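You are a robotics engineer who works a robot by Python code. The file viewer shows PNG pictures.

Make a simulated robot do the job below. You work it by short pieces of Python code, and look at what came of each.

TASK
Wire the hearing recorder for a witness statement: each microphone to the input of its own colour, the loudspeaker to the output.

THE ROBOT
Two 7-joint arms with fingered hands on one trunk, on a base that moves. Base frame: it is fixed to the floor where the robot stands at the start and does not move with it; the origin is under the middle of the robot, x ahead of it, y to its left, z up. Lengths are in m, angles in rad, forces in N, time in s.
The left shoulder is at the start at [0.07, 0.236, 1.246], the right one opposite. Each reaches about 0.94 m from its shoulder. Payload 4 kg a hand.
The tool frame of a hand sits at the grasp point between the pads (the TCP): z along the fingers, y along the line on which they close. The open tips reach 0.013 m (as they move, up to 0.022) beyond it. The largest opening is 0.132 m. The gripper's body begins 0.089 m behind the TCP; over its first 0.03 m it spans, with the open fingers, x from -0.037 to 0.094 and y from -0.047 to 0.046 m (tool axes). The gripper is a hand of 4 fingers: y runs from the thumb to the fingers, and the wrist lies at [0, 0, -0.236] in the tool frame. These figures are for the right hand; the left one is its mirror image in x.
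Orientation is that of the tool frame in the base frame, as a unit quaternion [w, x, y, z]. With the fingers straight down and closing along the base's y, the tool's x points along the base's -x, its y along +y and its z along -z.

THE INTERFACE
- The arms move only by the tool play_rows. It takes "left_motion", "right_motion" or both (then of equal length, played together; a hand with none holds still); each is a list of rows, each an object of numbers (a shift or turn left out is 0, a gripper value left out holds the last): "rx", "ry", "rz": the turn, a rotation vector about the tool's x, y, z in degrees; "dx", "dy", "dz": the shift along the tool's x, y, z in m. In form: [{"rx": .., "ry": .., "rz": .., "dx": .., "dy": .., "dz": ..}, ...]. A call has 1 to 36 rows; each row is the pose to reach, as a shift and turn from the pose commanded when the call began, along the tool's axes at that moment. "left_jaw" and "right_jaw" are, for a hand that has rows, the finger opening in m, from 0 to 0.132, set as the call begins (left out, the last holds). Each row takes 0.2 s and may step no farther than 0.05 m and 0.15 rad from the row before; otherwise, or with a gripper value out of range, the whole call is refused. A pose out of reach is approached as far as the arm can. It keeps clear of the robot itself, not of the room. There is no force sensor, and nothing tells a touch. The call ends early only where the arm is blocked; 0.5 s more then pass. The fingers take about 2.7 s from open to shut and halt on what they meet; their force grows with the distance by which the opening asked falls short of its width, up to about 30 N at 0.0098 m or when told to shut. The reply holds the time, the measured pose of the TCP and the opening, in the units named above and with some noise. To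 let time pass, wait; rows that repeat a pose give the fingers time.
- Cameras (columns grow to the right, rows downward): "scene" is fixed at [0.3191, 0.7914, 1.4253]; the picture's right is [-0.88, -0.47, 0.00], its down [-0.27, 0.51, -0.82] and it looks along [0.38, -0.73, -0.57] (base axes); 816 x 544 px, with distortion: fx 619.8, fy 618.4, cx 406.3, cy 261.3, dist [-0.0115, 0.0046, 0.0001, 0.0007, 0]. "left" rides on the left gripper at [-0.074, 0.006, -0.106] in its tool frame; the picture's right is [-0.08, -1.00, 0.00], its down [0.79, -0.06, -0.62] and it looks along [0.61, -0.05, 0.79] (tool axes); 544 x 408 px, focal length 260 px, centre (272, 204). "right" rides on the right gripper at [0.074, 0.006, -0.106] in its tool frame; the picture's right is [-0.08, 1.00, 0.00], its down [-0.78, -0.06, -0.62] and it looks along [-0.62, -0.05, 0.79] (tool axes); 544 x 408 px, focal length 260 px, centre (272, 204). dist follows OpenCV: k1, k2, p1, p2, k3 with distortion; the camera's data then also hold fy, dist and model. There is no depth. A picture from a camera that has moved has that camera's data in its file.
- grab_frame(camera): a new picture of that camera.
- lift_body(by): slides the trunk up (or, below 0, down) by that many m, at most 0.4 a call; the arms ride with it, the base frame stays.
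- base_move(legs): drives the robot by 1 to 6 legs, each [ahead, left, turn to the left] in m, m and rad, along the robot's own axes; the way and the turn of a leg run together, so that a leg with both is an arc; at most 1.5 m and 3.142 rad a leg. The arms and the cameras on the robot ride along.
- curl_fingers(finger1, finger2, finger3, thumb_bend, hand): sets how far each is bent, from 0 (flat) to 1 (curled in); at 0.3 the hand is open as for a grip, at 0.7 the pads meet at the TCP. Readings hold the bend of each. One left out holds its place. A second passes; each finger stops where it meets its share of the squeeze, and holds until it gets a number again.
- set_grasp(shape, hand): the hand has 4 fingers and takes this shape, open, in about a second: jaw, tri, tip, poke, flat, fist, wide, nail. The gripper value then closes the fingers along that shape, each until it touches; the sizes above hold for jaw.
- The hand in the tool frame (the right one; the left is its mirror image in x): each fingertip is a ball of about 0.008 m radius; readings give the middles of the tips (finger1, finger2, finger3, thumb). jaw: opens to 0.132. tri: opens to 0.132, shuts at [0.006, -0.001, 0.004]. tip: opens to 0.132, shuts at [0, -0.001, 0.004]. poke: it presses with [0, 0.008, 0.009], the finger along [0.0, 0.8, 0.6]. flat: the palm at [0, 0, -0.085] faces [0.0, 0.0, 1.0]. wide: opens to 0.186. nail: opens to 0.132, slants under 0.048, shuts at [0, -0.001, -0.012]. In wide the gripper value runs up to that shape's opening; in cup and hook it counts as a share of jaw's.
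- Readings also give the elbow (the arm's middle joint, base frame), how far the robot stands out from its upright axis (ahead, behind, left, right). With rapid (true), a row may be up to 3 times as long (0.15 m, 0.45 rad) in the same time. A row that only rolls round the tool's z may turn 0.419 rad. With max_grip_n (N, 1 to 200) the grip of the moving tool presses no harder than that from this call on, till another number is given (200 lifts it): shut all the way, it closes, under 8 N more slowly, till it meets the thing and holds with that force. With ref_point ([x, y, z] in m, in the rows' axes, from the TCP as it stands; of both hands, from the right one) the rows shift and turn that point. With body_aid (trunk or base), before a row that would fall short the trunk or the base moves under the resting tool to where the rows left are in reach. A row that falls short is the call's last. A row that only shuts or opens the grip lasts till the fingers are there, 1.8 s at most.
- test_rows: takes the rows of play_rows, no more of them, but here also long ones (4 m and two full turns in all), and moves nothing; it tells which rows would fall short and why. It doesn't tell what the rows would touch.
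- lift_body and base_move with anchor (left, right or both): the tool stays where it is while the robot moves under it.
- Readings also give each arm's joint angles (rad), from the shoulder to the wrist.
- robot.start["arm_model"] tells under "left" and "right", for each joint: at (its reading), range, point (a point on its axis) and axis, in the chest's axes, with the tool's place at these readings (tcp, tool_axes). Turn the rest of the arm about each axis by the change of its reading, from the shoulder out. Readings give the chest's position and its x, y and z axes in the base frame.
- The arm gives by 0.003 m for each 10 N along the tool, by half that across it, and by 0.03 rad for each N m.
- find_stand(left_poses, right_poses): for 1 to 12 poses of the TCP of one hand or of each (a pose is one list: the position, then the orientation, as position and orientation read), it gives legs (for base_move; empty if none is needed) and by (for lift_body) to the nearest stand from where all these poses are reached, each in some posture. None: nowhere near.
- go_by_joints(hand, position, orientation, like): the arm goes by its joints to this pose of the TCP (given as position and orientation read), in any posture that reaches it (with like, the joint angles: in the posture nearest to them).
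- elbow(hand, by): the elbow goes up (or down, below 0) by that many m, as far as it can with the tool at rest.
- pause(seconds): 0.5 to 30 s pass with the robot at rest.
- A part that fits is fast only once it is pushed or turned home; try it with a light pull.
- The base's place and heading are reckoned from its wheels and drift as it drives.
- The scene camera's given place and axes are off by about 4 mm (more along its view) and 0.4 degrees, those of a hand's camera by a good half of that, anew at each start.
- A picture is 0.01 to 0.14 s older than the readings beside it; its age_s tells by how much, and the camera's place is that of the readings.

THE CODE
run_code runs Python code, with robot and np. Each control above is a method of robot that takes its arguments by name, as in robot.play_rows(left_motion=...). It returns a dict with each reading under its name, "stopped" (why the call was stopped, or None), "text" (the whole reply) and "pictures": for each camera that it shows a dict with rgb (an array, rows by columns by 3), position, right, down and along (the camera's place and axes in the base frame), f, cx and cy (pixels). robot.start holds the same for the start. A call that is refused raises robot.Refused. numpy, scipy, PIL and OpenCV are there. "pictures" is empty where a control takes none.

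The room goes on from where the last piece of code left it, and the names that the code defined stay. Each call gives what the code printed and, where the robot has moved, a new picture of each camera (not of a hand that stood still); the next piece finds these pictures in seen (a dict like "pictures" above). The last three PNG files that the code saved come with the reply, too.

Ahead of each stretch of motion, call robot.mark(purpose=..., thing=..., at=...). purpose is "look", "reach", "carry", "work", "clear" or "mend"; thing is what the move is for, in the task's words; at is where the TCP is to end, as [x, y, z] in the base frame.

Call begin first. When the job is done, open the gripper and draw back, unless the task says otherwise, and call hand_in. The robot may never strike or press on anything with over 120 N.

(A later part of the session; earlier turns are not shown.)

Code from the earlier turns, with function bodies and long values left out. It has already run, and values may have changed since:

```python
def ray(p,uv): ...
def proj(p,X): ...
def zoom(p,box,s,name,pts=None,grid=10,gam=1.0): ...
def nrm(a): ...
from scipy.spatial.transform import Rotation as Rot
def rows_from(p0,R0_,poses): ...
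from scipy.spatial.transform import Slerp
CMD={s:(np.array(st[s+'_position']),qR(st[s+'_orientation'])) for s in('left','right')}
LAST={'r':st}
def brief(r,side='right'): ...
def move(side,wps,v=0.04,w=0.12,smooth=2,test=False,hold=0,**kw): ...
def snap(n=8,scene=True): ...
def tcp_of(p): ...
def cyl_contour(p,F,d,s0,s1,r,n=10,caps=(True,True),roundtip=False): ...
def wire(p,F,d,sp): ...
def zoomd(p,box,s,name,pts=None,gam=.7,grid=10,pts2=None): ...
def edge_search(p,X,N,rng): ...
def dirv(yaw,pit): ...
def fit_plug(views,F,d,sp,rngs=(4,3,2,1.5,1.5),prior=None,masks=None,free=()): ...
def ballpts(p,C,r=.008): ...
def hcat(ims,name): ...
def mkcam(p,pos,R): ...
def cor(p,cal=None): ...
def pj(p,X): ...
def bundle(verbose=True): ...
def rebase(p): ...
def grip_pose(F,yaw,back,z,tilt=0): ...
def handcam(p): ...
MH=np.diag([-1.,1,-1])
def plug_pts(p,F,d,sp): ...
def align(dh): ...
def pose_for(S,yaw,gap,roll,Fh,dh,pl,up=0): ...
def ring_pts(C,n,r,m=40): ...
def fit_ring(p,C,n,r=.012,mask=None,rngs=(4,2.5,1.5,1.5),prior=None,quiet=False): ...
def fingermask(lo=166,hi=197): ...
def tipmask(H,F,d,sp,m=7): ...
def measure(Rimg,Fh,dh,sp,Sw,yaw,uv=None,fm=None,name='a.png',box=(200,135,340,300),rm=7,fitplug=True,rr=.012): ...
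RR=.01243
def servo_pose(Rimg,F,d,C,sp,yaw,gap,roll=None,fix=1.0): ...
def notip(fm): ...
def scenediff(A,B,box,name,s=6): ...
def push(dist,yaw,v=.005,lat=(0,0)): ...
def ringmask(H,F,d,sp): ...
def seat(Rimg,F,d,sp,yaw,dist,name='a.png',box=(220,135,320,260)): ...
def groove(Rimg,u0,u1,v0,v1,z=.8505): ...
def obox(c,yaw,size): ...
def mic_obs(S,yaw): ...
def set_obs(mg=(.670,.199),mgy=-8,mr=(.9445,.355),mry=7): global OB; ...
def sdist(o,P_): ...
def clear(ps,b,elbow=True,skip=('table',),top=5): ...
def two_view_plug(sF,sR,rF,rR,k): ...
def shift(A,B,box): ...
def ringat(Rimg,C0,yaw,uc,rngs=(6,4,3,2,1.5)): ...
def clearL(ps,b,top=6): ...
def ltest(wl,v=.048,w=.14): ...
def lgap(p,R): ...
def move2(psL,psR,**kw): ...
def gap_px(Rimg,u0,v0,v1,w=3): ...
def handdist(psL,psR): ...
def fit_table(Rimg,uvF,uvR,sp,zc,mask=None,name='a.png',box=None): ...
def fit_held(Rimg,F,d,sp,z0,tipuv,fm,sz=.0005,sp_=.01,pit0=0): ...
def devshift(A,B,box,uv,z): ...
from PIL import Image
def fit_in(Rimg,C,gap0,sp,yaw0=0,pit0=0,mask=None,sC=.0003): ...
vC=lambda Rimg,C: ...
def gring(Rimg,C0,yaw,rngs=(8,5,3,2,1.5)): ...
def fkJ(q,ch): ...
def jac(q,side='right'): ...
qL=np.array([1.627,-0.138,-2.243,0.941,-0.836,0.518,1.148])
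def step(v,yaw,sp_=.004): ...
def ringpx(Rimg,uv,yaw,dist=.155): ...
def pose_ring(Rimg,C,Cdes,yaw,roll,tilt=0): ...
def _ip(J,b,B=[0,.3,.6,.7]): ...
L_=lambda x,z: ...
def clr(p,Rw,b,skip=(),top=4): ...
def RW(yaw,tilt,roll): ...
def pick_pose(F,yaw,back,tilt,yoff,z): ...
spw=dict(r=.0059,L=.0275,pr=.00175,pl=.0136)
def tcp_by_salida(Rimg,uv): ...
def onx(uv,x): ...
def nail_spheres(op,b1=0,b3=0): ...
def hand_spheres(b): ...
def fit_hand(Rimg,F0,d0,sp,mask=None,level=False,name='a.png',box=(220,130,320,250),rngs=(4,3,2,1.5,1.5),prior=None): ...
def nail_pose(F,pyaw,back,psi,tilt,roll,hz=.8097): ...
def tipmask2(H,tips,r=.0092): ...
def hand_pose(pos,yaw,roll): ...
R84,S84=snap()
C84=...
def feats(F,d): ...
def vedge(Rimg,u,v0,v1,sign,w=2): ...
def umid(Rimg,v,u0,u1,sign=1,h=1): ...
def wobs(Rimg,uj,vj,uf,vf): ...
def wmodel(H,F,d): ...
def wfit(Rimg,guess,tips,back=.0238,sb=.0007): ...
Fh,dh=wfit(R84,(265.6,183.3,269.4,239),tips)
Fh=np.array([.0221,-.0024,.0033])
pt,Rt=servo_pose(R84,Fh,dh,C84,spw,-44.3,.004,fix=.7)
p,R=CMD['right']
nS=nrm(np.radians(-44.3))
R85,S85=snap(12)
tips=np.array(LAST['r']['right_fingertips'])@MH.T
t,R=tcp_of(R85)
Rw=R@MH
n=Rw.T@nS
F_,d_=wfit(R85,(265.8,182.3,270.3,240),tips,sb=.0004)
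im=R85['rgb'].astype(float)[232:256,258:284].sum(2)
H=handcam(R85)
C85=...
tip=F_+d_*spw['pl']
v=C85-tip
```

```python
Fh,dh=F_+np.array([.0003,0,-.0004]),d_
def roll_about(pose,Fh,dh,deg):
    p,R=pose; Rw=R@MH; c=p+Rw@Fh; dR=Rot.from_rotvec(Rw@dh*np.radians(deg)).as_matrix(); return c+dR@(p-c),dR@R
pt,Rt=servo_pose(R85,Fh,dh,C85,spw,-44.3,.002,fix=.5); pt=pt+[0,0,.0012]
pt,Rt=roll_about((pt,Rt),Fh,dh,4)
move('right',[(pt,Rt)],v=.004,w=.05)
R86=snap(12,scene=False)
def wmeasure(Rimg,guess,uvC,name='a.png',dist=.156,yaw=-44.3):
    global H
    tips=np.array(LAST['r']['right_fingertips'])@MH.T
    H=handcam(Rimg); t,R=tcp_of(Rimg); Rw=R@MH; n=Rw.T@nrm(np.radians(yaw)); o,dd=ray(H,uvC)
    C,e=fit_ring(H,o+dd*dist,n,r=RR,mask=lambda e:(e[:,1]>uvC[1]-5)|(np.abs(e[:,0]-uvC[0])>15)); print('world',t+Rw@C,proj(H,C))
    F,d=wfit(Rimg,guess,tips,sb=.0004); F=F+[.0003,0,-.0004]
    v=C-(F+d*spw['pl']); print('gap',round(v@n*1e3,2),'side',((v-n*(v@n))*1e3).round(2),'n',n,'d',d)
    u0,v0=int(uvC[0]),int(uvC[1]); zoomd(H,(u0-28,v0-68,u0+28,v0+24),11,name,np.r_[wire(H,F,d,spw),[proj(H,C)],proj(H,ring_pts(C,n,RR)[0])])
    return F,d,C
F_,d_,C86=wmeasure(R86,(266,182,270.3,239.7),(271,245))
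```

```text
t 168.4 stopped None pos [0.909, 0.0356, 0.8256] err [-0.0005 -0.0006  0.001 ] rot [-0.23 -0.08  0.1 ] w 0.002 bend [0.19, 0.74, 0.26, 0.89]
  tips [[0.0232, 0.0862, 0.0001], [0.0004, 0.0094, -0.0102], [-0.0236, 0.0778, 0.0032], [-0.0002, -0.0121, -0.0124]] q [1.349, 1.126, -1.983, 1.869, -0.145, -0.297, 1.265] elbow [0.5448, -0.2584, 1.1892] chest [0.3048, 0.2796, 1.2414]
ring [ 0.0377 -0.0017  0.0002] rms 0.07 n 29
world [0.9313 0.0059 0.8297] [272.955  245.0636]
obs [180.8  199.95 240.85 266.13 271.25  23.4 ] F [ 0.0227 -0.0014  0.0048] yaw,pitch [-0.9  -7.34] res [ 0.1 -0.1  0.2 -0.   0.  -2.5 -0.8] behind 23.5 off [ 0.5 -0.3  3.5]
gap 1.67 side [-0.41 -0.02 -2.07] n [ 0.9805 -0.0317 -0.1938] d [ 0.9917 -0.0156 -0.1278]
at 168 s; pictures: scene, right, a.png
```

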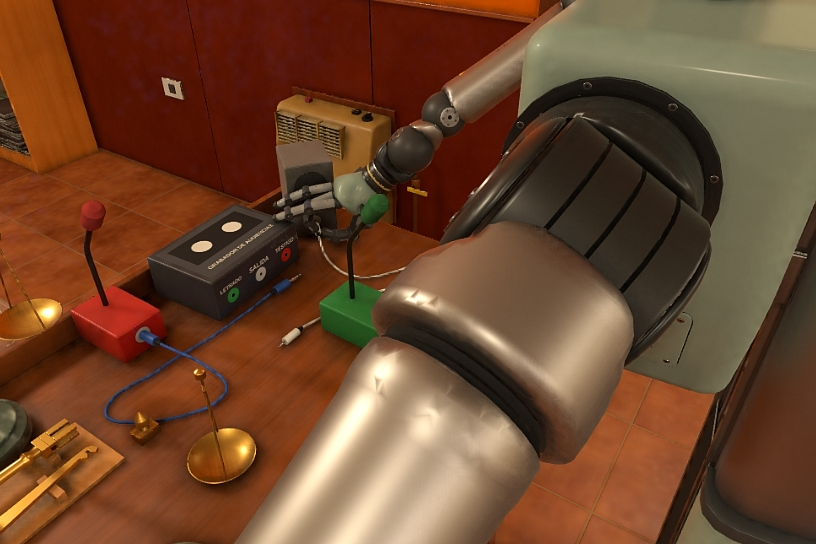

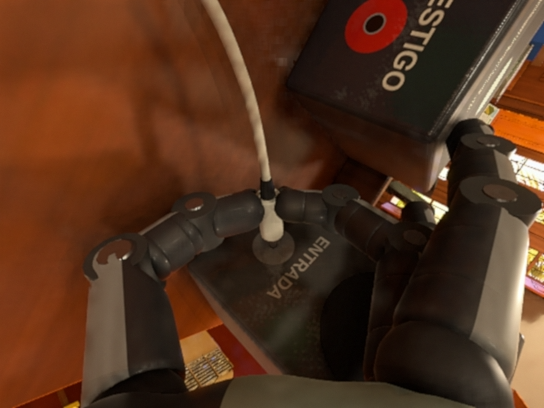

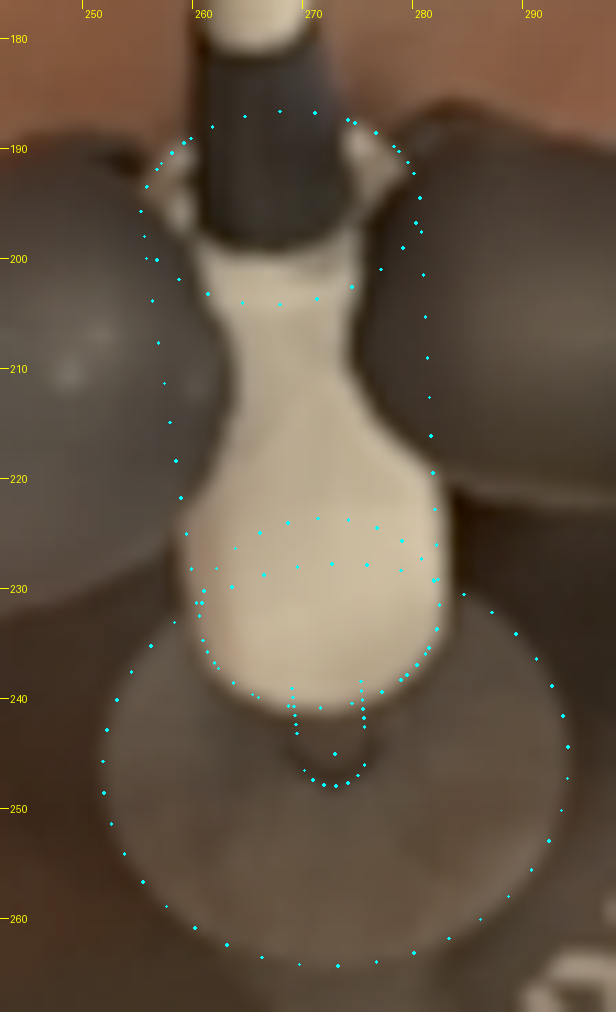

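```python
p,R=CMD['right']; Rw=R@MH; zup=Rw[:,2]-nS*(Rw[:,2]@nS); zup/=np.linalg.norm(zup)
p1=p-zup*.0019+nS*.0005; p2=p1+nS*.003; p3=p2+nS*.0055+zup*.0018
rows=rows_from(p,R,[(p1,R),(p2,R),((p2+p3)/2,R),(p3,R)])
r=robot.play_rows(right_motion=rows); CMD['right']=(p3,R); LAST['r']=r; brief(r)
R87,S87=snap(12)
zoom(R87,(235,160,305,275),9,'a.png',gam=.7)
print('spk',devshift(S86 if 'S86' in globals() else S85,S87,(272,136,335,170),(303,153),.944))
```

```text
t 169.6 stopped None pos [0.9109, 0.033, 0.8244] err [-0.0051  0.003  -0.0001] rot [ 0.23 -0.16  0.43] w 0.002 bend [0.18, 0.74, 0.26, 0.9]
  tips [[0.0232, 0.0862, 0.0001], [0.0004, 0.0094, -0.0102], [-0.0236, 0.0778, 0.0032], [-0.0002, -0.0121, -0.0124]] q [1.342, 1.126, -1.979, 1.847, -0.136, -0.265, 1.255] elbow [0.546, -0.2576, 1.1867] chest [0.3042, 0.2794, 1.2414]
spk (array([0., 0., 0.]), 0.995)
at 170 s; pictures: scene, a.png
```

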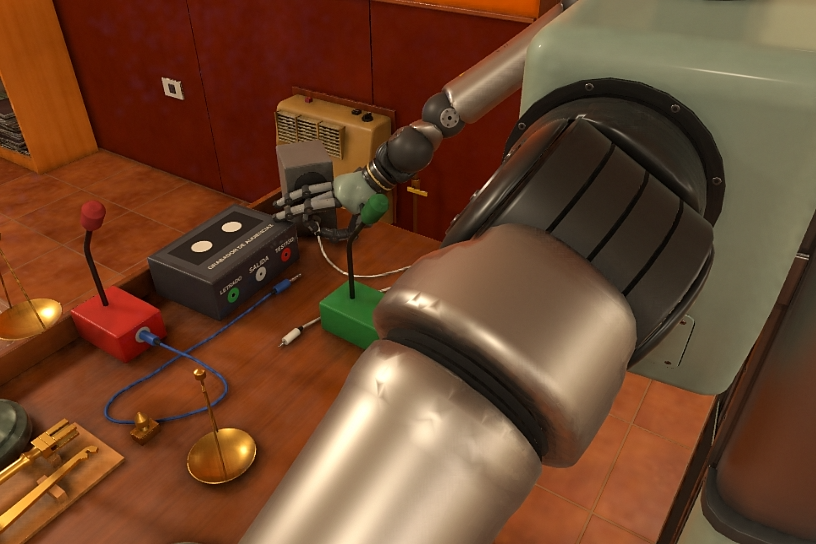

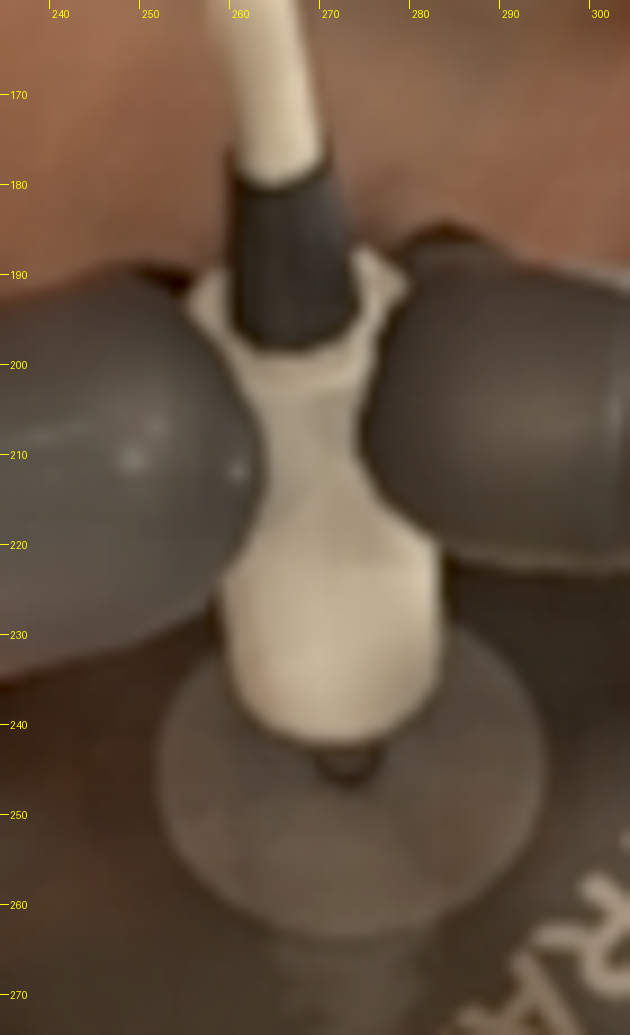

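```python
F_,d_,C87=wmeasure(R87,(265.5,180.3,271.5,242),(273.5,244.5),dist=.152)
print((C87-C86)*1e3, 'cmd', Rw.T@(p3-p)*1e3)
zoom(R87,(0,0,544,408),2,'b.png',gam=.6,grid=50)
```

```text
ring [ 0.0351 -0.0012  0.0018] rms 0.06 n 29
world [0.9329 0.0063 0.8296] [273.485  243.9813]
obs [179.4  199.05 241.7  265.85 271.68  23.15] F [ 0.0231 -0.0012  0.0053] yaw,pitch [-0.34 -4.66] res [ 0.  -0.   0.1 -0.   0.  -1.4 -0.5] behind 23.6 off [ 0.3 -0.3  4.1]
gap -1.42 side [-0.41  0.01 -2.19] n [ 0.9819 -0.0373 -0.1859] d [ 0.9967 -0.006  -0.0812]
[-2.5905  0.4881  1.5915] cmd [ 8.8079 -0.2945 -1.8287]
at 170 s; pictures: a.png, b.png
```

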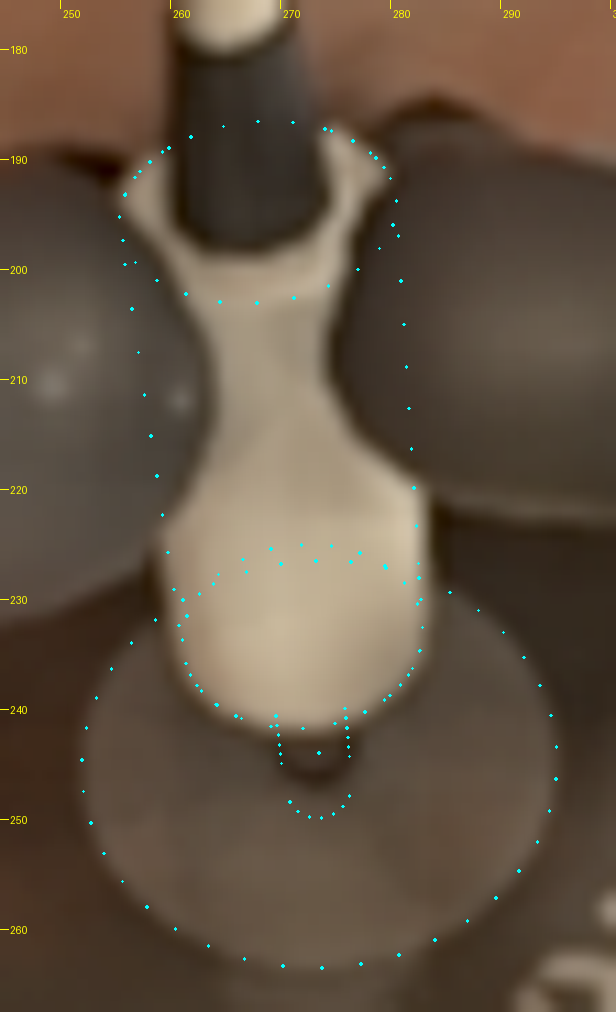

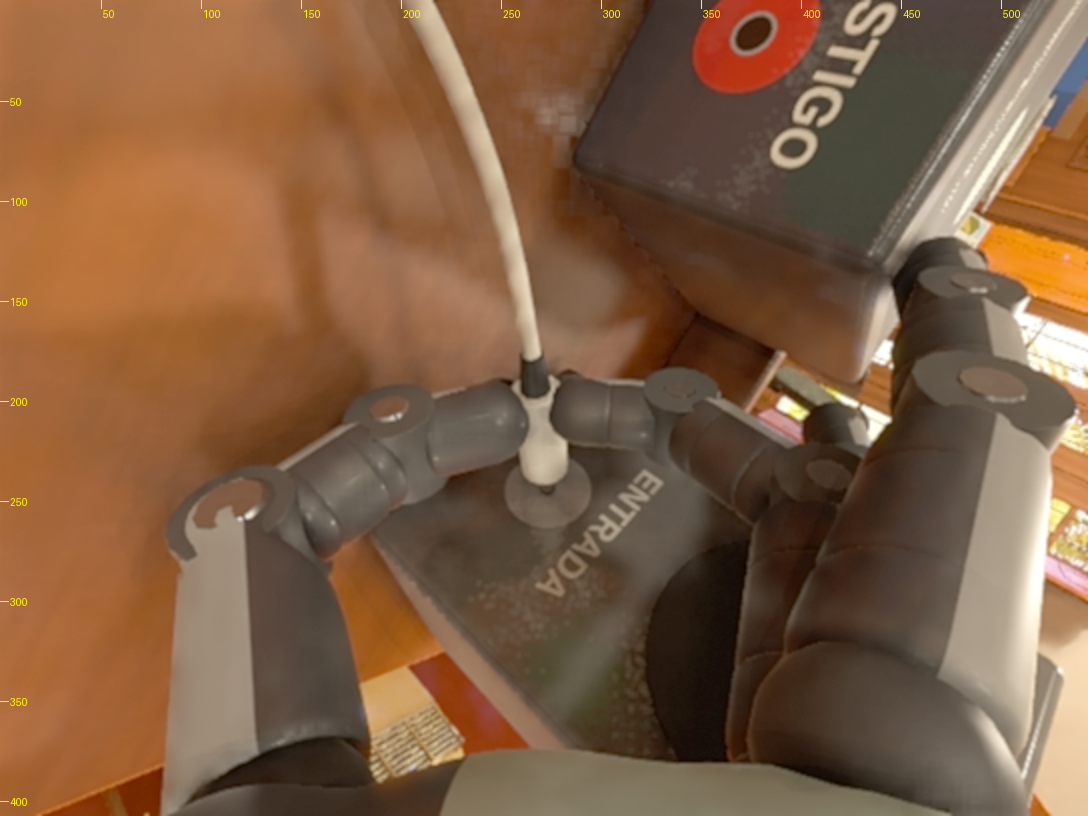

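```python
p,R=CMD['right']; Rw=R@MH; yl=np.cross(zup,nS)
move('right',[(p+zup*.0036+yl*.001,R)],v=.002)
R88,S88=snap(12)
zoom(R88,(235,160,305,275),9,'b.png',gam=.7)
print('spk',devshift(S85,S88,(272,136,335,170),(303,153),.944))
```

```text
t 170.6 stopped None pos [0.9122, 0.0304, 0.8257] err [-0.0024  0.0018 -0.002 ] rot [0.05 0.03 0.23] w 0.002 bend [0.2, 0.74, 0.26, 0.9]
  tips [[0.0229, 0.0849, 0.0009], [0.0004, 0.0094, -0.0102], [-0.0236, 0.0778, 0.0032], [-0.0002, -0.0121, -0.0124]] q [1.349, 1.131, -1.974, 1.85, -0.152, -0.265, 1.262] elbow [0.5432, -0.2585, 1.1905] chest [0.3039, 0.2792, 1.2419]
spk (array([0., 0., 0.]), 0.994)
at 171 s; pictures: scene, right, b.png
```

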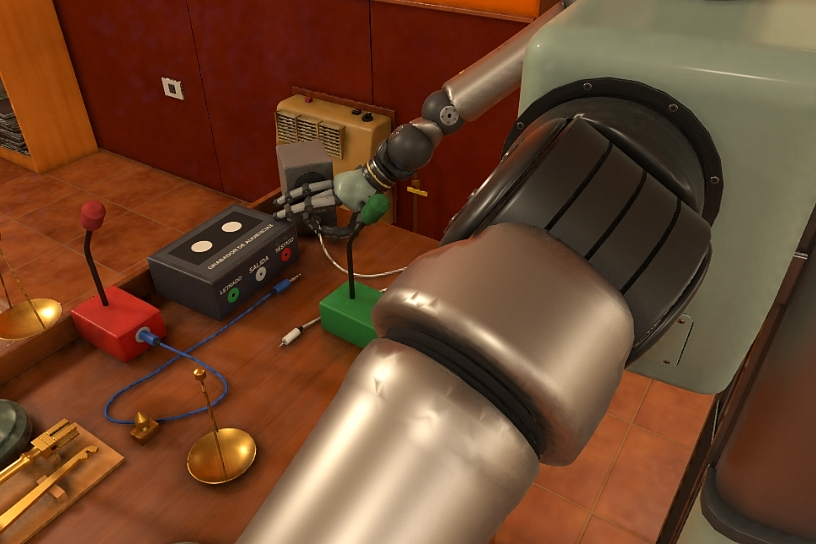

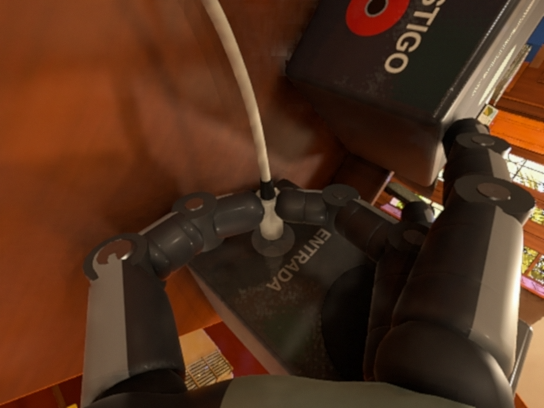

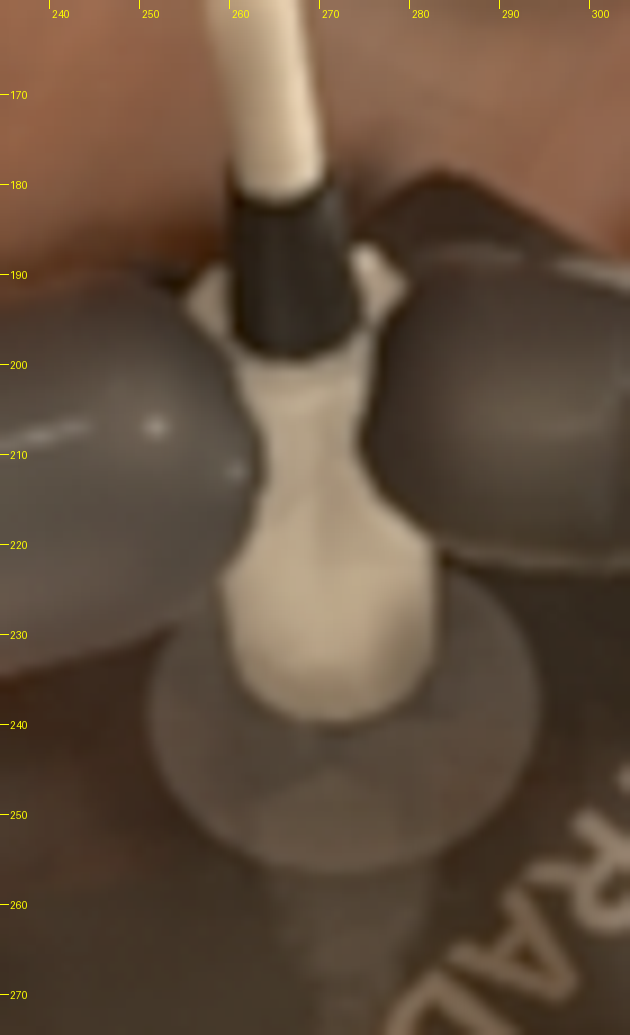

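```python
F_,d_,C88=wmeasure(R88,(265.5,181.5,271,239.8),(273,237.5),dist=.150)
print((C88-C87)*1e3)
def flush_px(H,C,n,r,g=0):
    return proj(H,ring_pts(C,n,RR)[0])[:,1].max()-proj(H,ring_pts(C-n*g,n,r)[0])[:,1].max()
t,R=tcp_of(R88); n=(R@MH).T@nS
print([round(flush_px(H,C88,n,.006,g),2) for g in(0,.002,.004,.006,.008)], vedge(R88,272,252,260,-1)-vedge(R88,271,236,243,-1))
q=LAST['r']['right_joint angles']; J=jac(q); Rs=np.array([nS,np.cross([0,0,1],nS),[0,0,1]]).T
for nm,qq,Rs_ in(('spk',q,Rs),('red',qL,Rot.from_euler('z',7.5,degrees=True).as_matrix())):
    J=jac(qq); C=J@np.diag(1/np.array([1,1,1,1,.5,.5,.5]))@J.T; print(nm,(Rs_.T@C[:3,:3]@Rs_).round(3))
```

```text
ring [ 0.0317 -0.0014 -0.0002] rms 0.06 n 28
world [0.932  0.0066 0.8307] [272.6673 237.2513]
obs [181.2  200.   239.55 265.6  271.45  22.4 ] F [ 0.0229 -0.0013  0.0036] yaw,pitch [-0.36 -8.9 ] res [ 0.4 -0.5  0.1  0.  -0.   0.8  0.2] behind 23.9 off [ 0.6 -0.2  4. ]
gap -4.51 side [-0.42 -0.19 -2.16] n [ 0.9818 -0.033  -0.187 ] d [ 0.9879 -0.0062 -0.1547]
[-3.3959 -0.2127 -2.0797]
[np.float64(10.19), np.float64(12.12), np.float64(14.09), np.float64(16.1), np.float64(18.16)] 16.900000000000205
spk [[ 0.725 -0.131  0.224]
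 [-0.131  0.514  0.423]
 [ 0.224  0.423  0.633]]
red [[ 0.529 -0.209  0.297]
 [-0.209  0.688  0.066]
 [ 0.297  0.066  0.378]]
at 171 s; pictures: a.png
```

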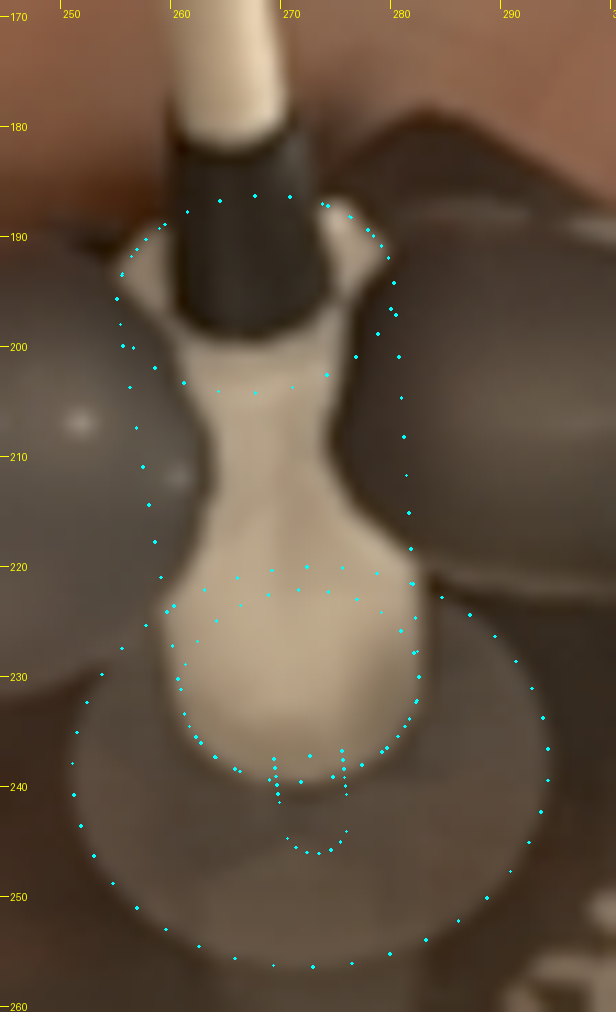

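```python
p,R=CMD['right']
move('right',[(p+zup*.0006+yl*.0005+nS*.003,R)],v=.003)
R89,S89=snap(12)
F_,d_,C89=wmeasure(R89,(265.5,181.5,271,239.5),(273,235),dist=.148)
t,R=tcp_of(R89); n=(R@MH).T@nS
g89=np.interp(vedge(R89,272,249,258,-1)-vedge(R89,271,236,243,-1),[flush_px(H,C89,n,.006,g) for g in(-.002,.01)],[-.002,.01]); print('gap',g89)
print('spk',devshift(S85,S89,(272,136,335,170),(303,153),.944))
Ssp=np.array([.932,.006,.830]); Rsp=Rot.from_euler('z',-44.3,degrees=True).as_matrix(); OB['spk']=('box',Ssp+Rsp@[.0485,0,.042],Rsp,np.array([.048,.041,.072]))
def boot_pose(S,yaw,dist,tilt,psi,roll,c=(0,-.0015,.0113)):
    Rw=Rot.from_rotvec(nrm(np.radians(yaw))*np.radians(roll)).as_matrix()@RW(yaw,tilt,0)@Rot.from_euler('z',psi,degrees=True).as_matrix()
    return np.array(S)-nrm(np.radians(yaw))*dist-Rw@np.array(c),Rw
for tilt,psi,roll in((11,2,40),(11,2,38),(11,0,42),(8,0,40)):
    print(tilt,psi,roll,clr(*boot_pose(Ssp,-44.3,g89+.0335,tilt,psi,roll),['n',.016,.03,.03],top=3),clr(*boot_pose(Ssp,-44.3,.032,tilt,psi,roll),['n',.002,.03,.03],top=4))
```

```text
t 171.2 stopped None pos [0.9137, 0.0292, 0.8263] err [-0.003   0.0028 -0.0022] rot [0.09 0.12 0.26] w 0.002 bend [0.2, 0.74, 0.26, 0.9]
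  tips [[0.0231, 0.0838, 0.0013], [0.0004, 0.0094, -0.0102], [-0.0236, 0.0778, 0.0032], [-0.0002, -0.0121, -0.0124]] q [1.349, 1.134, -1.974, 1.848, -0.155, -0.258, 1.262] elbow [0.5397, -0.2581, 1.1892] chest [0.3036, 0.2794, 1.2419]
ring [ 0.0303 -0.0013 -0.0007] rms 0.1 n 27
world [0.9316 0.0065 0.8285] [272.7137 234.9016]
obs [181.1  199.9  238.5  265.45 271.48  22.35] F [ 0.0226 -0.0013  0.003 ] yaw,pitch [-0.23 -9.99] res [ 1.  -1.3  0.3  0.  -0.   0.8  0.1] behind 23.8 off [ 0.7 -0.2  4.2]
gap -5.76 side [-0.38 -0.16 -1.97] n [ 0.9818 -0.0331 -0.1872] d [ 0.9848 -0.0039 -0.1735]
gap 0.004867446774637804
spk (array([0., 0., 0.]), 0.994)
11 2 40 [(2.9, 'table', 'th'), (6.7, 'rec', 'f1'), (13.6, 'spk', 'f3')] [(6.7, 'rec', 'f1'), (7.2, 'spk', 'f3'), (7.3, 'table', 'th'), (12.2, 'spk', 'box')]
11 2 38 [(3.9, 'rec', 'f1'), (4.0, 'table', 'th'), (12.2, 'spk', 'box')] [(3.9, 'rec', 'f1'), (7.7, 'spk', 'f3'), (8.3, 'table', 'th'), (9.4, 'spk', 'box')]
11 0 42 [(1.6, 'table', 'th'), (10.6, 'rec', 'f1'), (10.7, 'spk', 'f3')] [(4.4, 'spk', 'f3'), (6.2, 'table', 'th'), (10.6, 'rec', 'f1'), (13.5, 'spk', 'palm')]
8 0 40 [(2.7, 'table', 'th'), (8.7, 'rec', 'f1'), (9.1, 'spk', 'f3')] [(2.8, 'spk', 'f3'), (7.2, 'table', 'th'), (8.1, 'spk', 'palm'), (8.7, 'rec', 'f1')]
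at 171 s; pictures: scene, a.png
```

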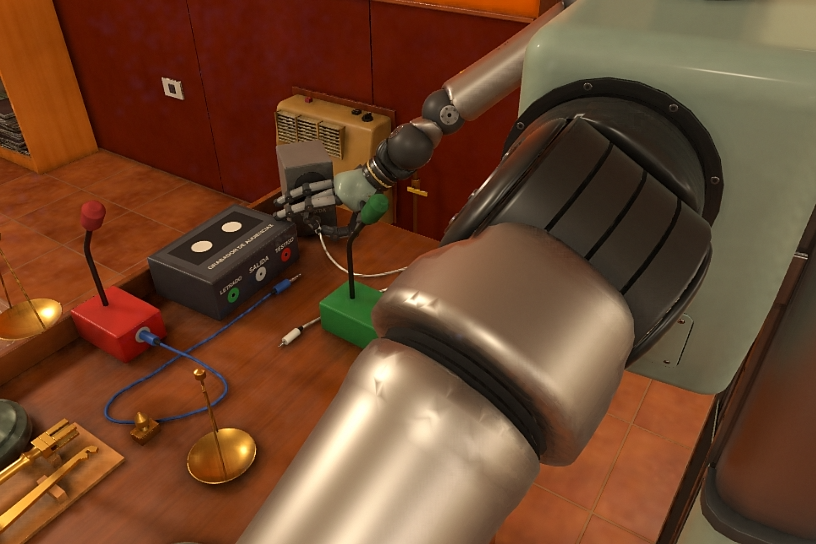

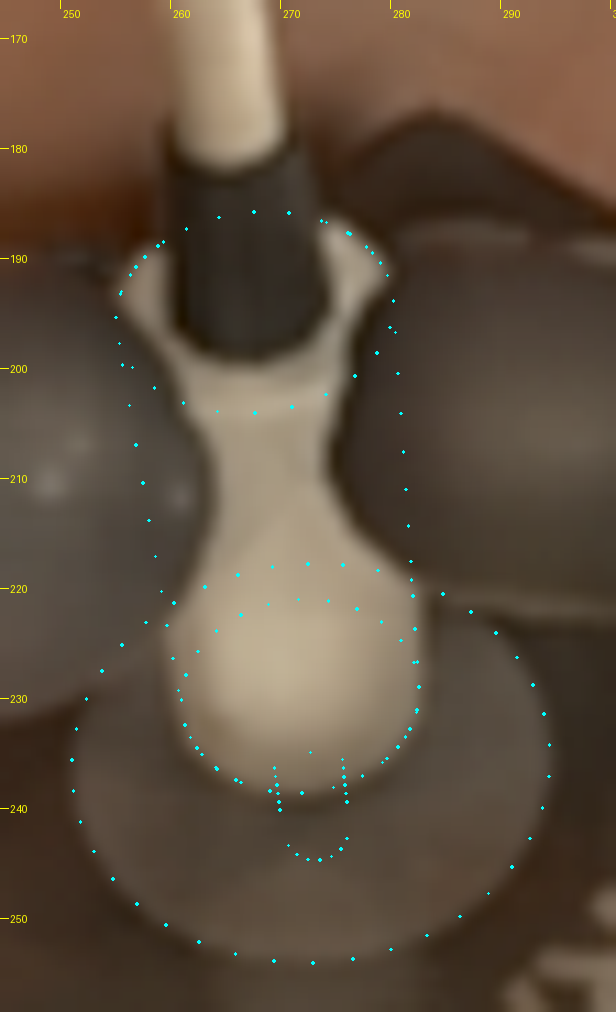

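```python
p,R=CMD['right']; p0=np.array([.9135,.0298,.8266])
Sw=p0+(R@MH)@C89; print(Sw)
pb,Rb=boot_pose(Sw,-43.5,g89+.0335,11,1.5,40)
robot.mark(purpose='reach',thing='shoulder of the white plug in the loudspeaker',at=list(map(float,pb)))
move('right',[(p0,R)],v=.006)
move('right',[(p0,R)],right_jaw=.015,max_grip_n=200)
move('right',[(p0+(pb-p0)*.5+[0,0,.001],Slerp([0,1],Rot.from_matrix([R,Rb@MH]))(.6).as_matrix()),(pb,Rb@MH)],v=.005,w=.05)
R90,S90=snap(12)
H=handcam(R90); t,R=tcp_of(R90); Rw=R@MH; n=Rw.T@nrm(np.radians(-43.5)); C0=Rb.T@(Sw-pb); uv=proj(H,C0)
C90,e=fit_ring(H,C0,n,r=RR,mask=lambda e:(e[:,1]>uv[1]-5)|(np.abs(e[:,0]-uv[0])>15),rngs=(6,4,3,2,1.5)); print(C0,t+Rw@C90)
spw2=dict(spw,r=.00605,L=.0282,pl=.014)
zoomd(H,(230,170,310,290),8,'a.png',np.r_[wire(H,C90-n*g89,n,spw2),proj(H,ring_pts(C90,n,RR)[0])])
```

```text
[0.9321 0.0061 0.83  ]
t 171.8 stopped None pos [0.9139, 0.0293, 0.8258] err [ 0.0004 -0.0005 -0.0008] rot [ 0.25 -0.03  0.07] w 0.002 bend [0.2, 0.74, 0.26, 0.9]
  tips [[0.0231, 0.0838, 0.0013], [0.0004, 0.0094, -0.0102], [-0.0236, 0.0778, 0.0032], [-0.0002, -0.0121, -0.0124]] q [1.346, 1.133, -1.972, 1.85, -0.147, -0.265, 1.258] elbow [0.5427, -0.2566, 1.1906] chest [0.304, 0.2788, 1.242]
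t 173.3 stopped None pos [0.9138, 0.0282, 0.827] err [ 0.0003 -0.0016  0.0004] rot [-0.13 -0.03 -0.14] w 0.0165 bend [0.02, 0.71, 0.0, 0.55]
  tips [[0.0231, 0.1007, -0.0114], [-0.0004, 0.0156, -0.0111], [-0.0227, 0.1057, -0.0157], [0.0002, -0.0179, -0.0133]] q [1.347, 1.134, -1.972, 1.85, -0.152, -0.271, 1.26] elbow [0.5427, -0.2566, 1.1906] chest [0.3053, 0.2775, 1.2413]
t 174.5 stopped None pos [0.9115, 0.0352, 0.8219] err [-0.0001 -0.0019 -0.0005] rot [ 0.03 -0.11 -0.33] w 0.016 bend [0.01, 0.71, 0.01, 0.55]
  tips [[0.022, 0.1023, -0.0116], [-0.0004, 0.0156, -0.0111], [-0.0235, 0.102, -0.0118], [0.0002, -0.0179, -0.0133]] q [1.395, 1.082, -1.958, 1.848, -0.318, -0.309, 1.332] elbow [0.5551, -0.2492, 1.1959] chest [0.3055, 0.2777, 1.2413]
ring [ 0.0369 -0.0024  0.0045] rms 0.07 n 29
[ 0.0376 -0.0025  0.004 ] [0.9321 0.0064 0.8305]
at 175 s; pictures: scene, right, a.png
```

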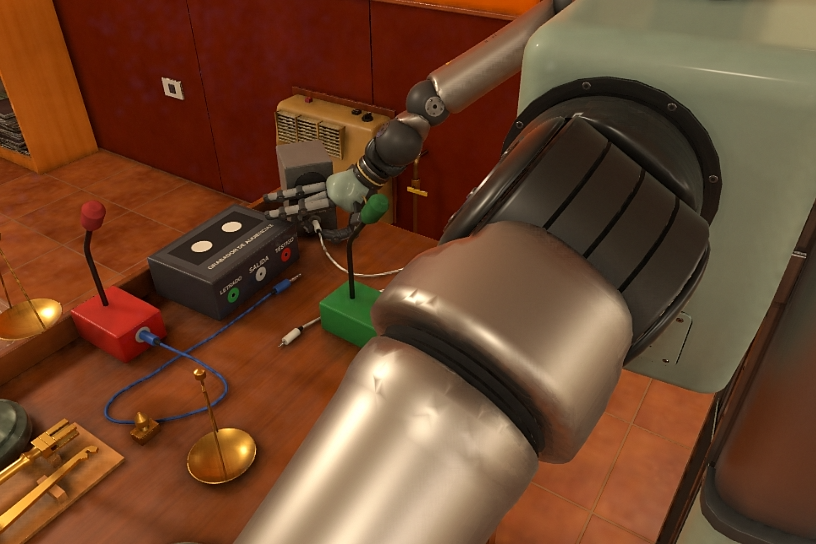

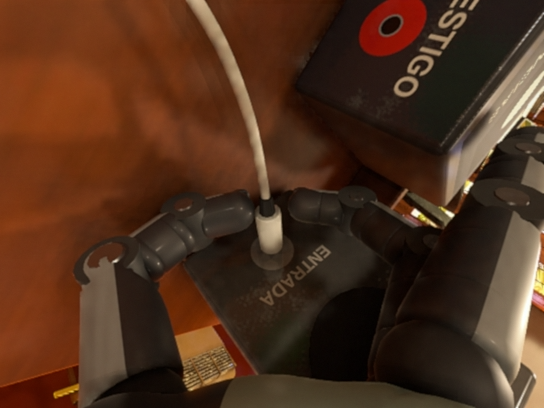

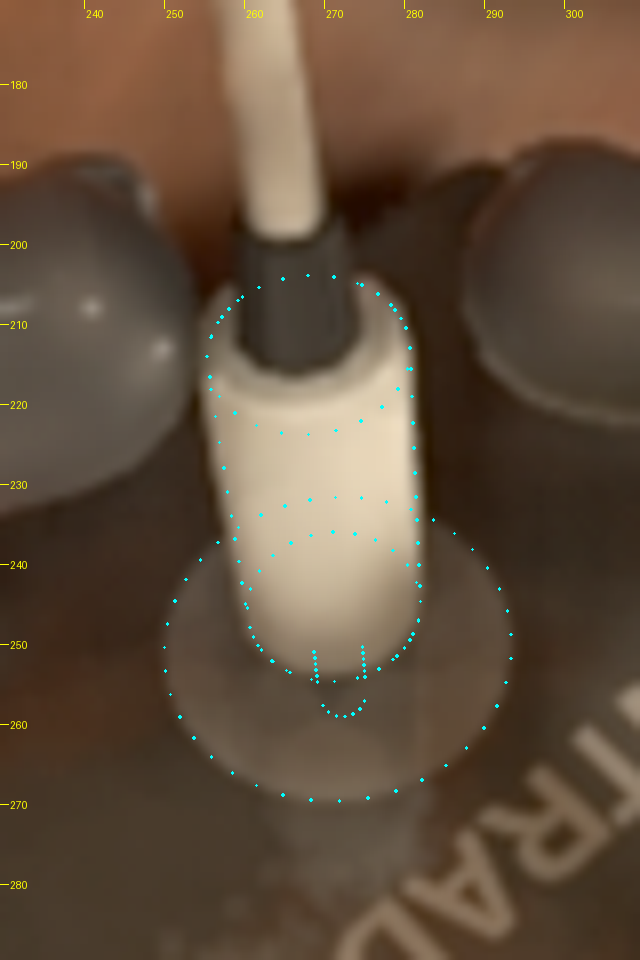

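```python
H,S=snap(8)
Image.fromarray(H['rgb'].astype(np.uint8)).resize((1088,816),Image.BICUBIC).save('a.png')
Image.fromarray(S['rgb'].astype(np.uint8)).resize((1632,1088),Image.BICUBIC).save('b.png')
print(g89,C90,Ssp)
```

```text
0.004867446774637804 [ 0.0369 -0.0024  0.0045] [0.932 0.006 0.83 ]
at 175 s; pictures: a.png, b.png
```

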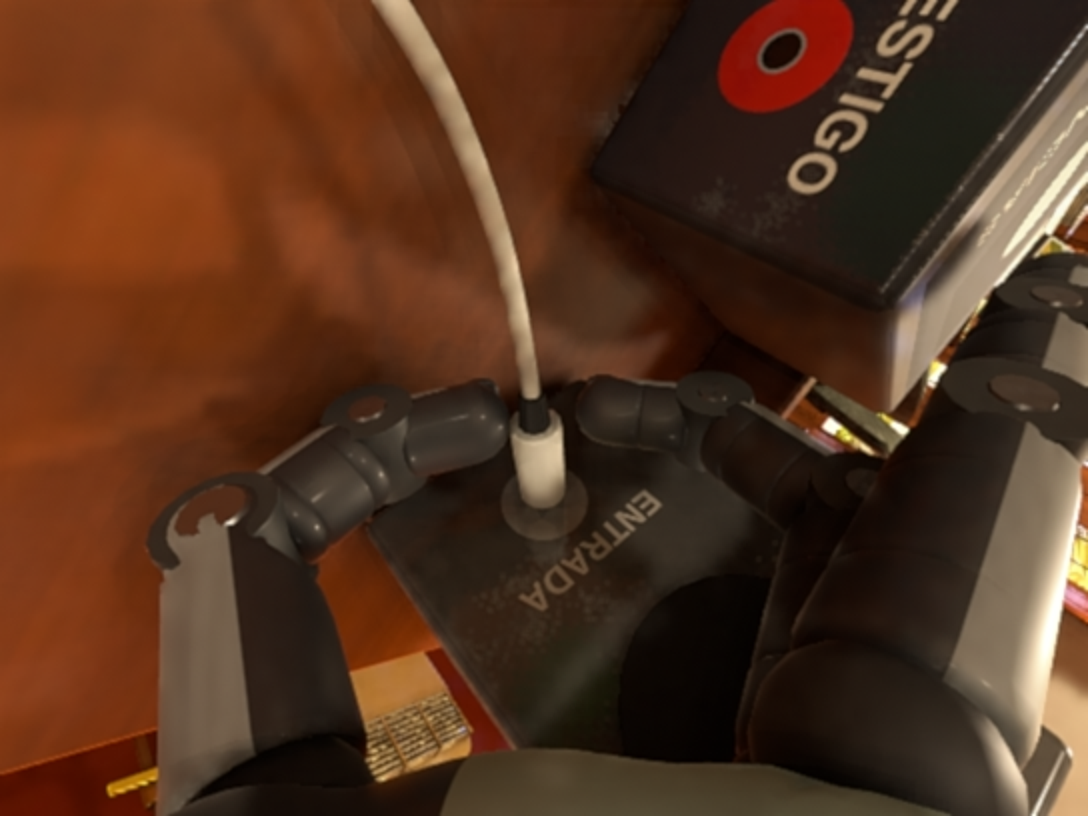

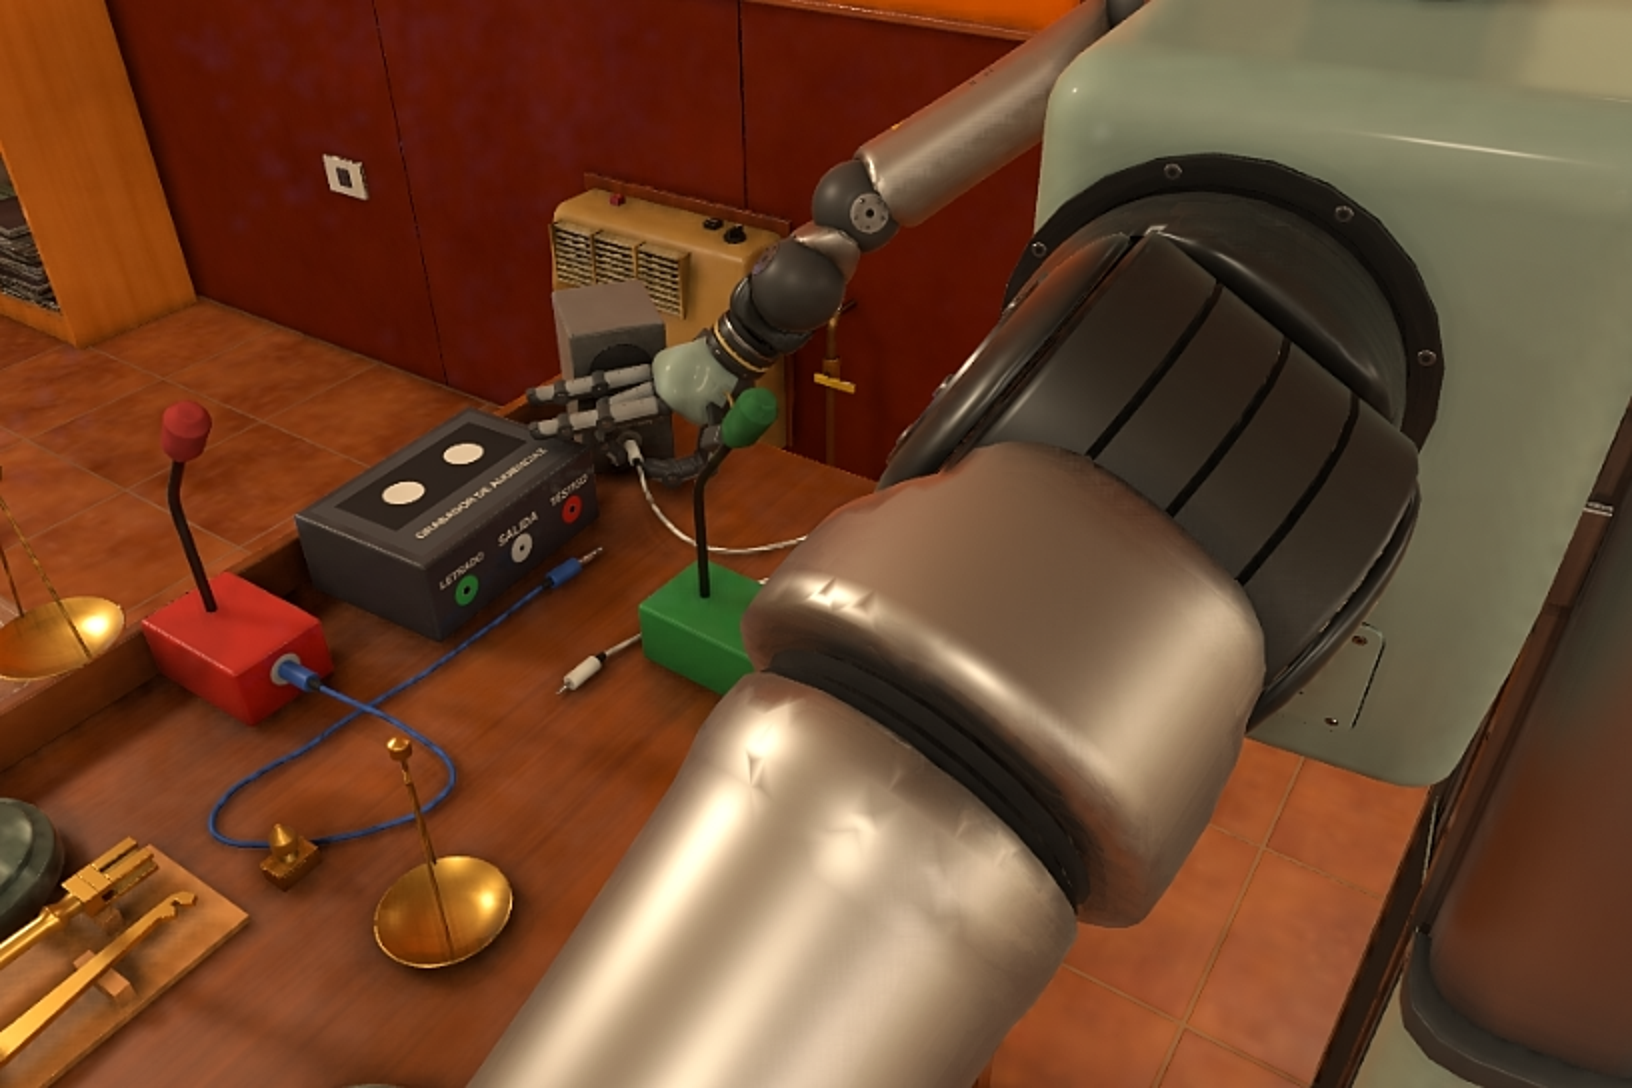

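```python
robot.mark(purpose='work',thing='loudspeaker cable plug into the loudspeaker',at=list(map(float,CMD['right'][0]+nS*0.005)))
r=move('right',[CMD['right']],right_jaw=0.0)
R91,S91=snap(8)
def zz(Rimg,name,box=(225,170,315,290),s=8,gam=.8):
    zoom(Rimg,box,s,name,gam=gam)
zz(R90,'a.png'); zz(R91,'b.png')
print(devshift(S85,S91,(272,136,335,170),(303,153),.944))
```

```text
t 175.8 stopped None pos [0.9104, 0.0363, 0.8227] err [-0.0012 -0.0008  0.0003] rot [ 0.11 -0.19 -0.21] w 0.0063 bend [0.09, 0.75, 0.12, 0.91]
  tips [[0.0232, 0.0938, -0.0046], [-0.0003, 0.0085, -0.0121], [-0.0228, 0.0916, -0.0025], [-0.0003, -0.012, -0.0137]] q [1.393, 1.084, -1.958, 1.85, -0.312, -0.311, 1.33] elbow [0.5609, -0.2496, 1.1974] chest [0.305, 0.2779, 1.2413]
(array([0., 0., 0.]), 0.994)
at 176 s; pictures: scene, right, a.png, b.png
```

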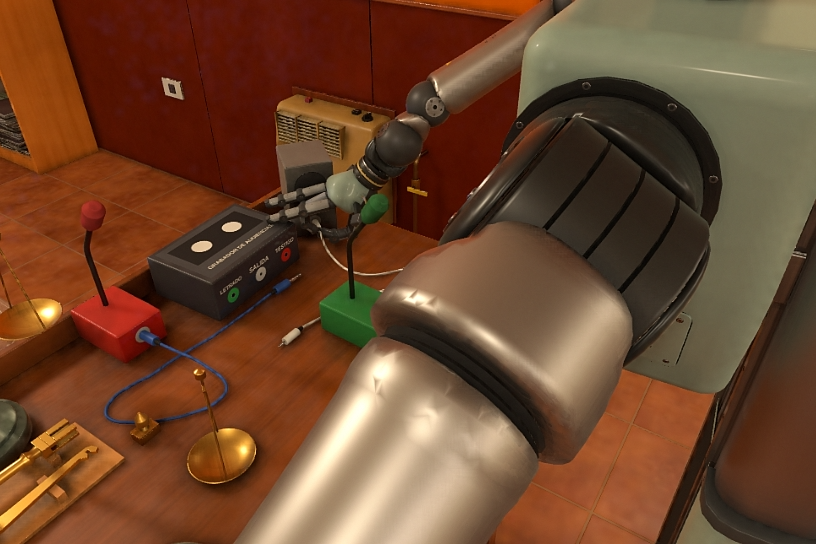

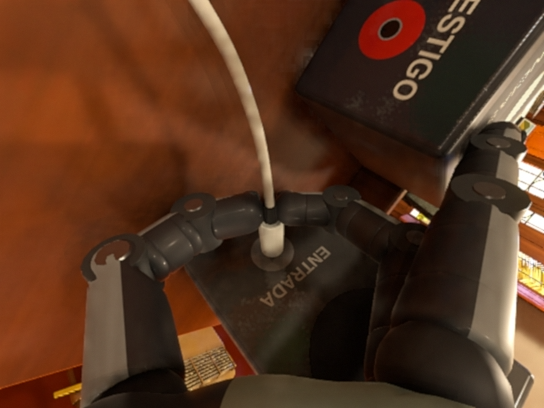

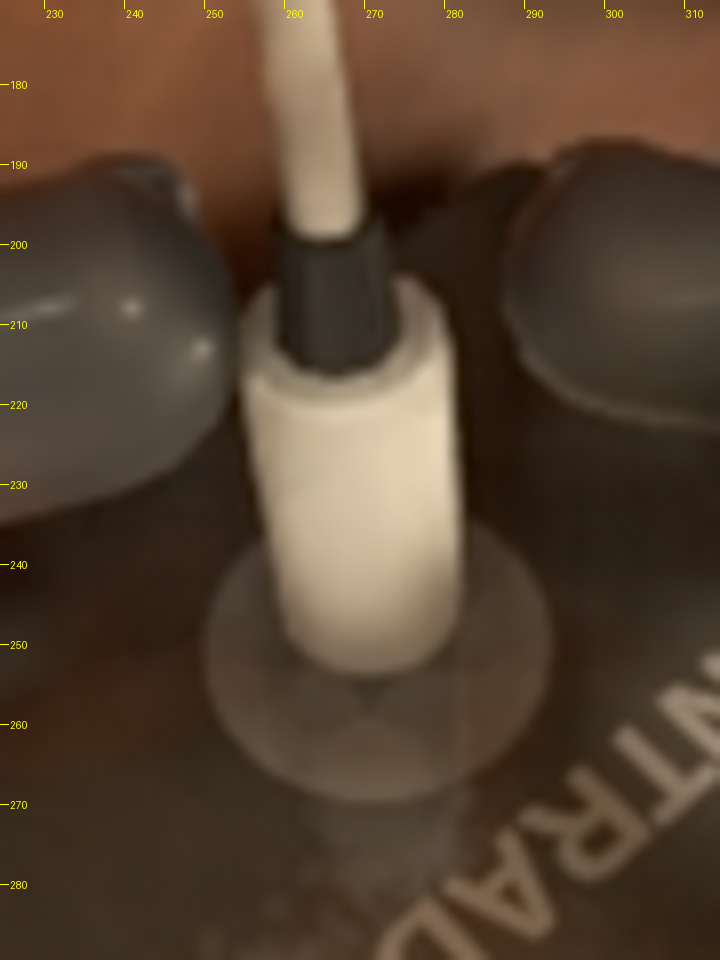

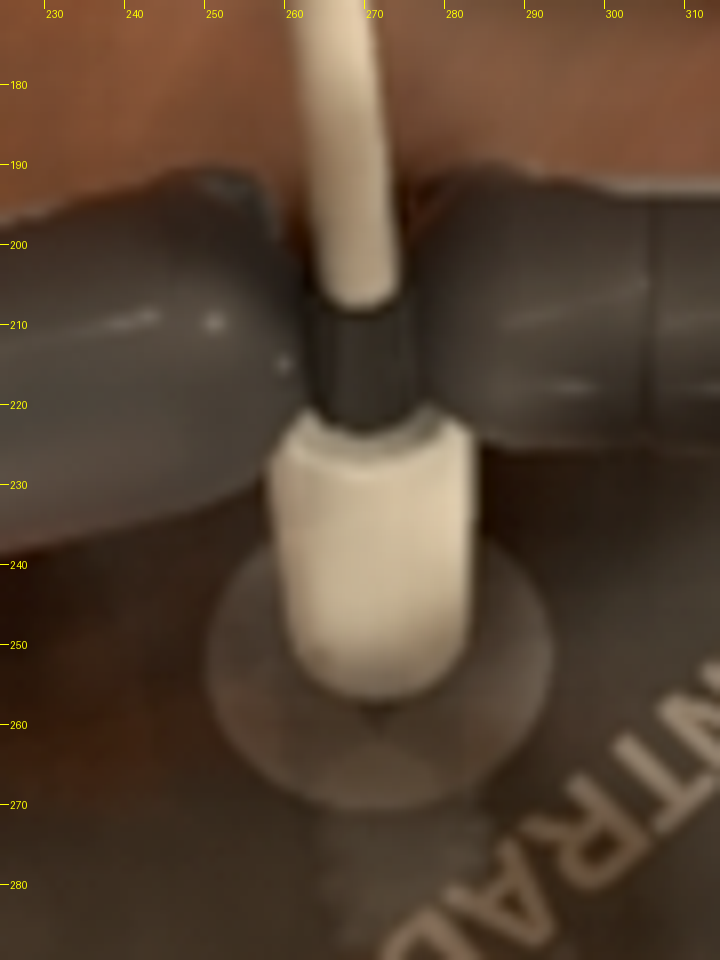

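```python
def wchk(Rimg,C0,yaw,name='a.png',uf=271,vr=(262,280),vf=(250,264)):
    H=handcam(Rimg); t,R=tcp_of(Rimg); Rw=R@MH; n=Rw.T@nrm(np.radians(yaw))
    C=ringat(Rimg,C0,yaw,proj(H,C0)[0],rngs=(3,2,1.5,1.5))
    uc,vc=proj(H,C); vb=proj(H,ring_pts(C,n,RR)[0])[:,1].max()
    vfe=vedge(Rimg,uc-1,vb-22,vb-6,-1)
    gs=np.linspace(-.003,.012,151); g=gs[np.argmin([abs(flush_px(H,C,n,spw2['r'],g)-(vb-vfe)) for g in gs])]
    print('ring bottom',round(vb,2),'front',round(vfe,2),'px',round(vb-vfe,2),'flush',round(flush_px(H,C,n,spw2['r']),2),'gap mm',round(g*1e3,2),'C',C)
    F=C-n*g; zoomd(H,(int(uc)-35,int(vc)-65,int(uc)+35,int(vc)+28),9,name,np.r_[wire(H,F,n,spw2),proj(H,ring_pts(C,n,RR)[0])])
    return C,g
print(spw2,spw)
C90b,g=wchk(R90,C90,-44,'a.png'); C91,g91=wchk(R91,C90,-44,'b.png')
```

```text
{'r': 0.00605, 'L': 0.0282, 'pr': 0.00175, 'pl': 0.014} {'r': 0.0059, 'L': 0.0275, 'pr': 0.00175, 'pl': 0.0136}
ring [ 0.0369 -0.0024  0.0045] rms 0.06 n 29
   world [0.9321 0.0064 0.8305] err [ 0.0008 -0.0001  0.0003]
ring bottom 269.64 front 253.59 px 16.05 flush 10.53 gap mm 6.0 C [ 0.0369 -0.0024  0.0045]
ring [ 0.038  -0.0024  0.0044] rms 0.06 n 28
   world [0.93   0.0056 0.8304] err [-0.0021 -0.0002 -0.    ]
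ring bottom 270.71 front 256.66 px 14.05 flush 10.51 gap mm 3.9 C [ 0.038  -0.0024  0.0044]
at 176 s; pictures: a.png, b.png
```

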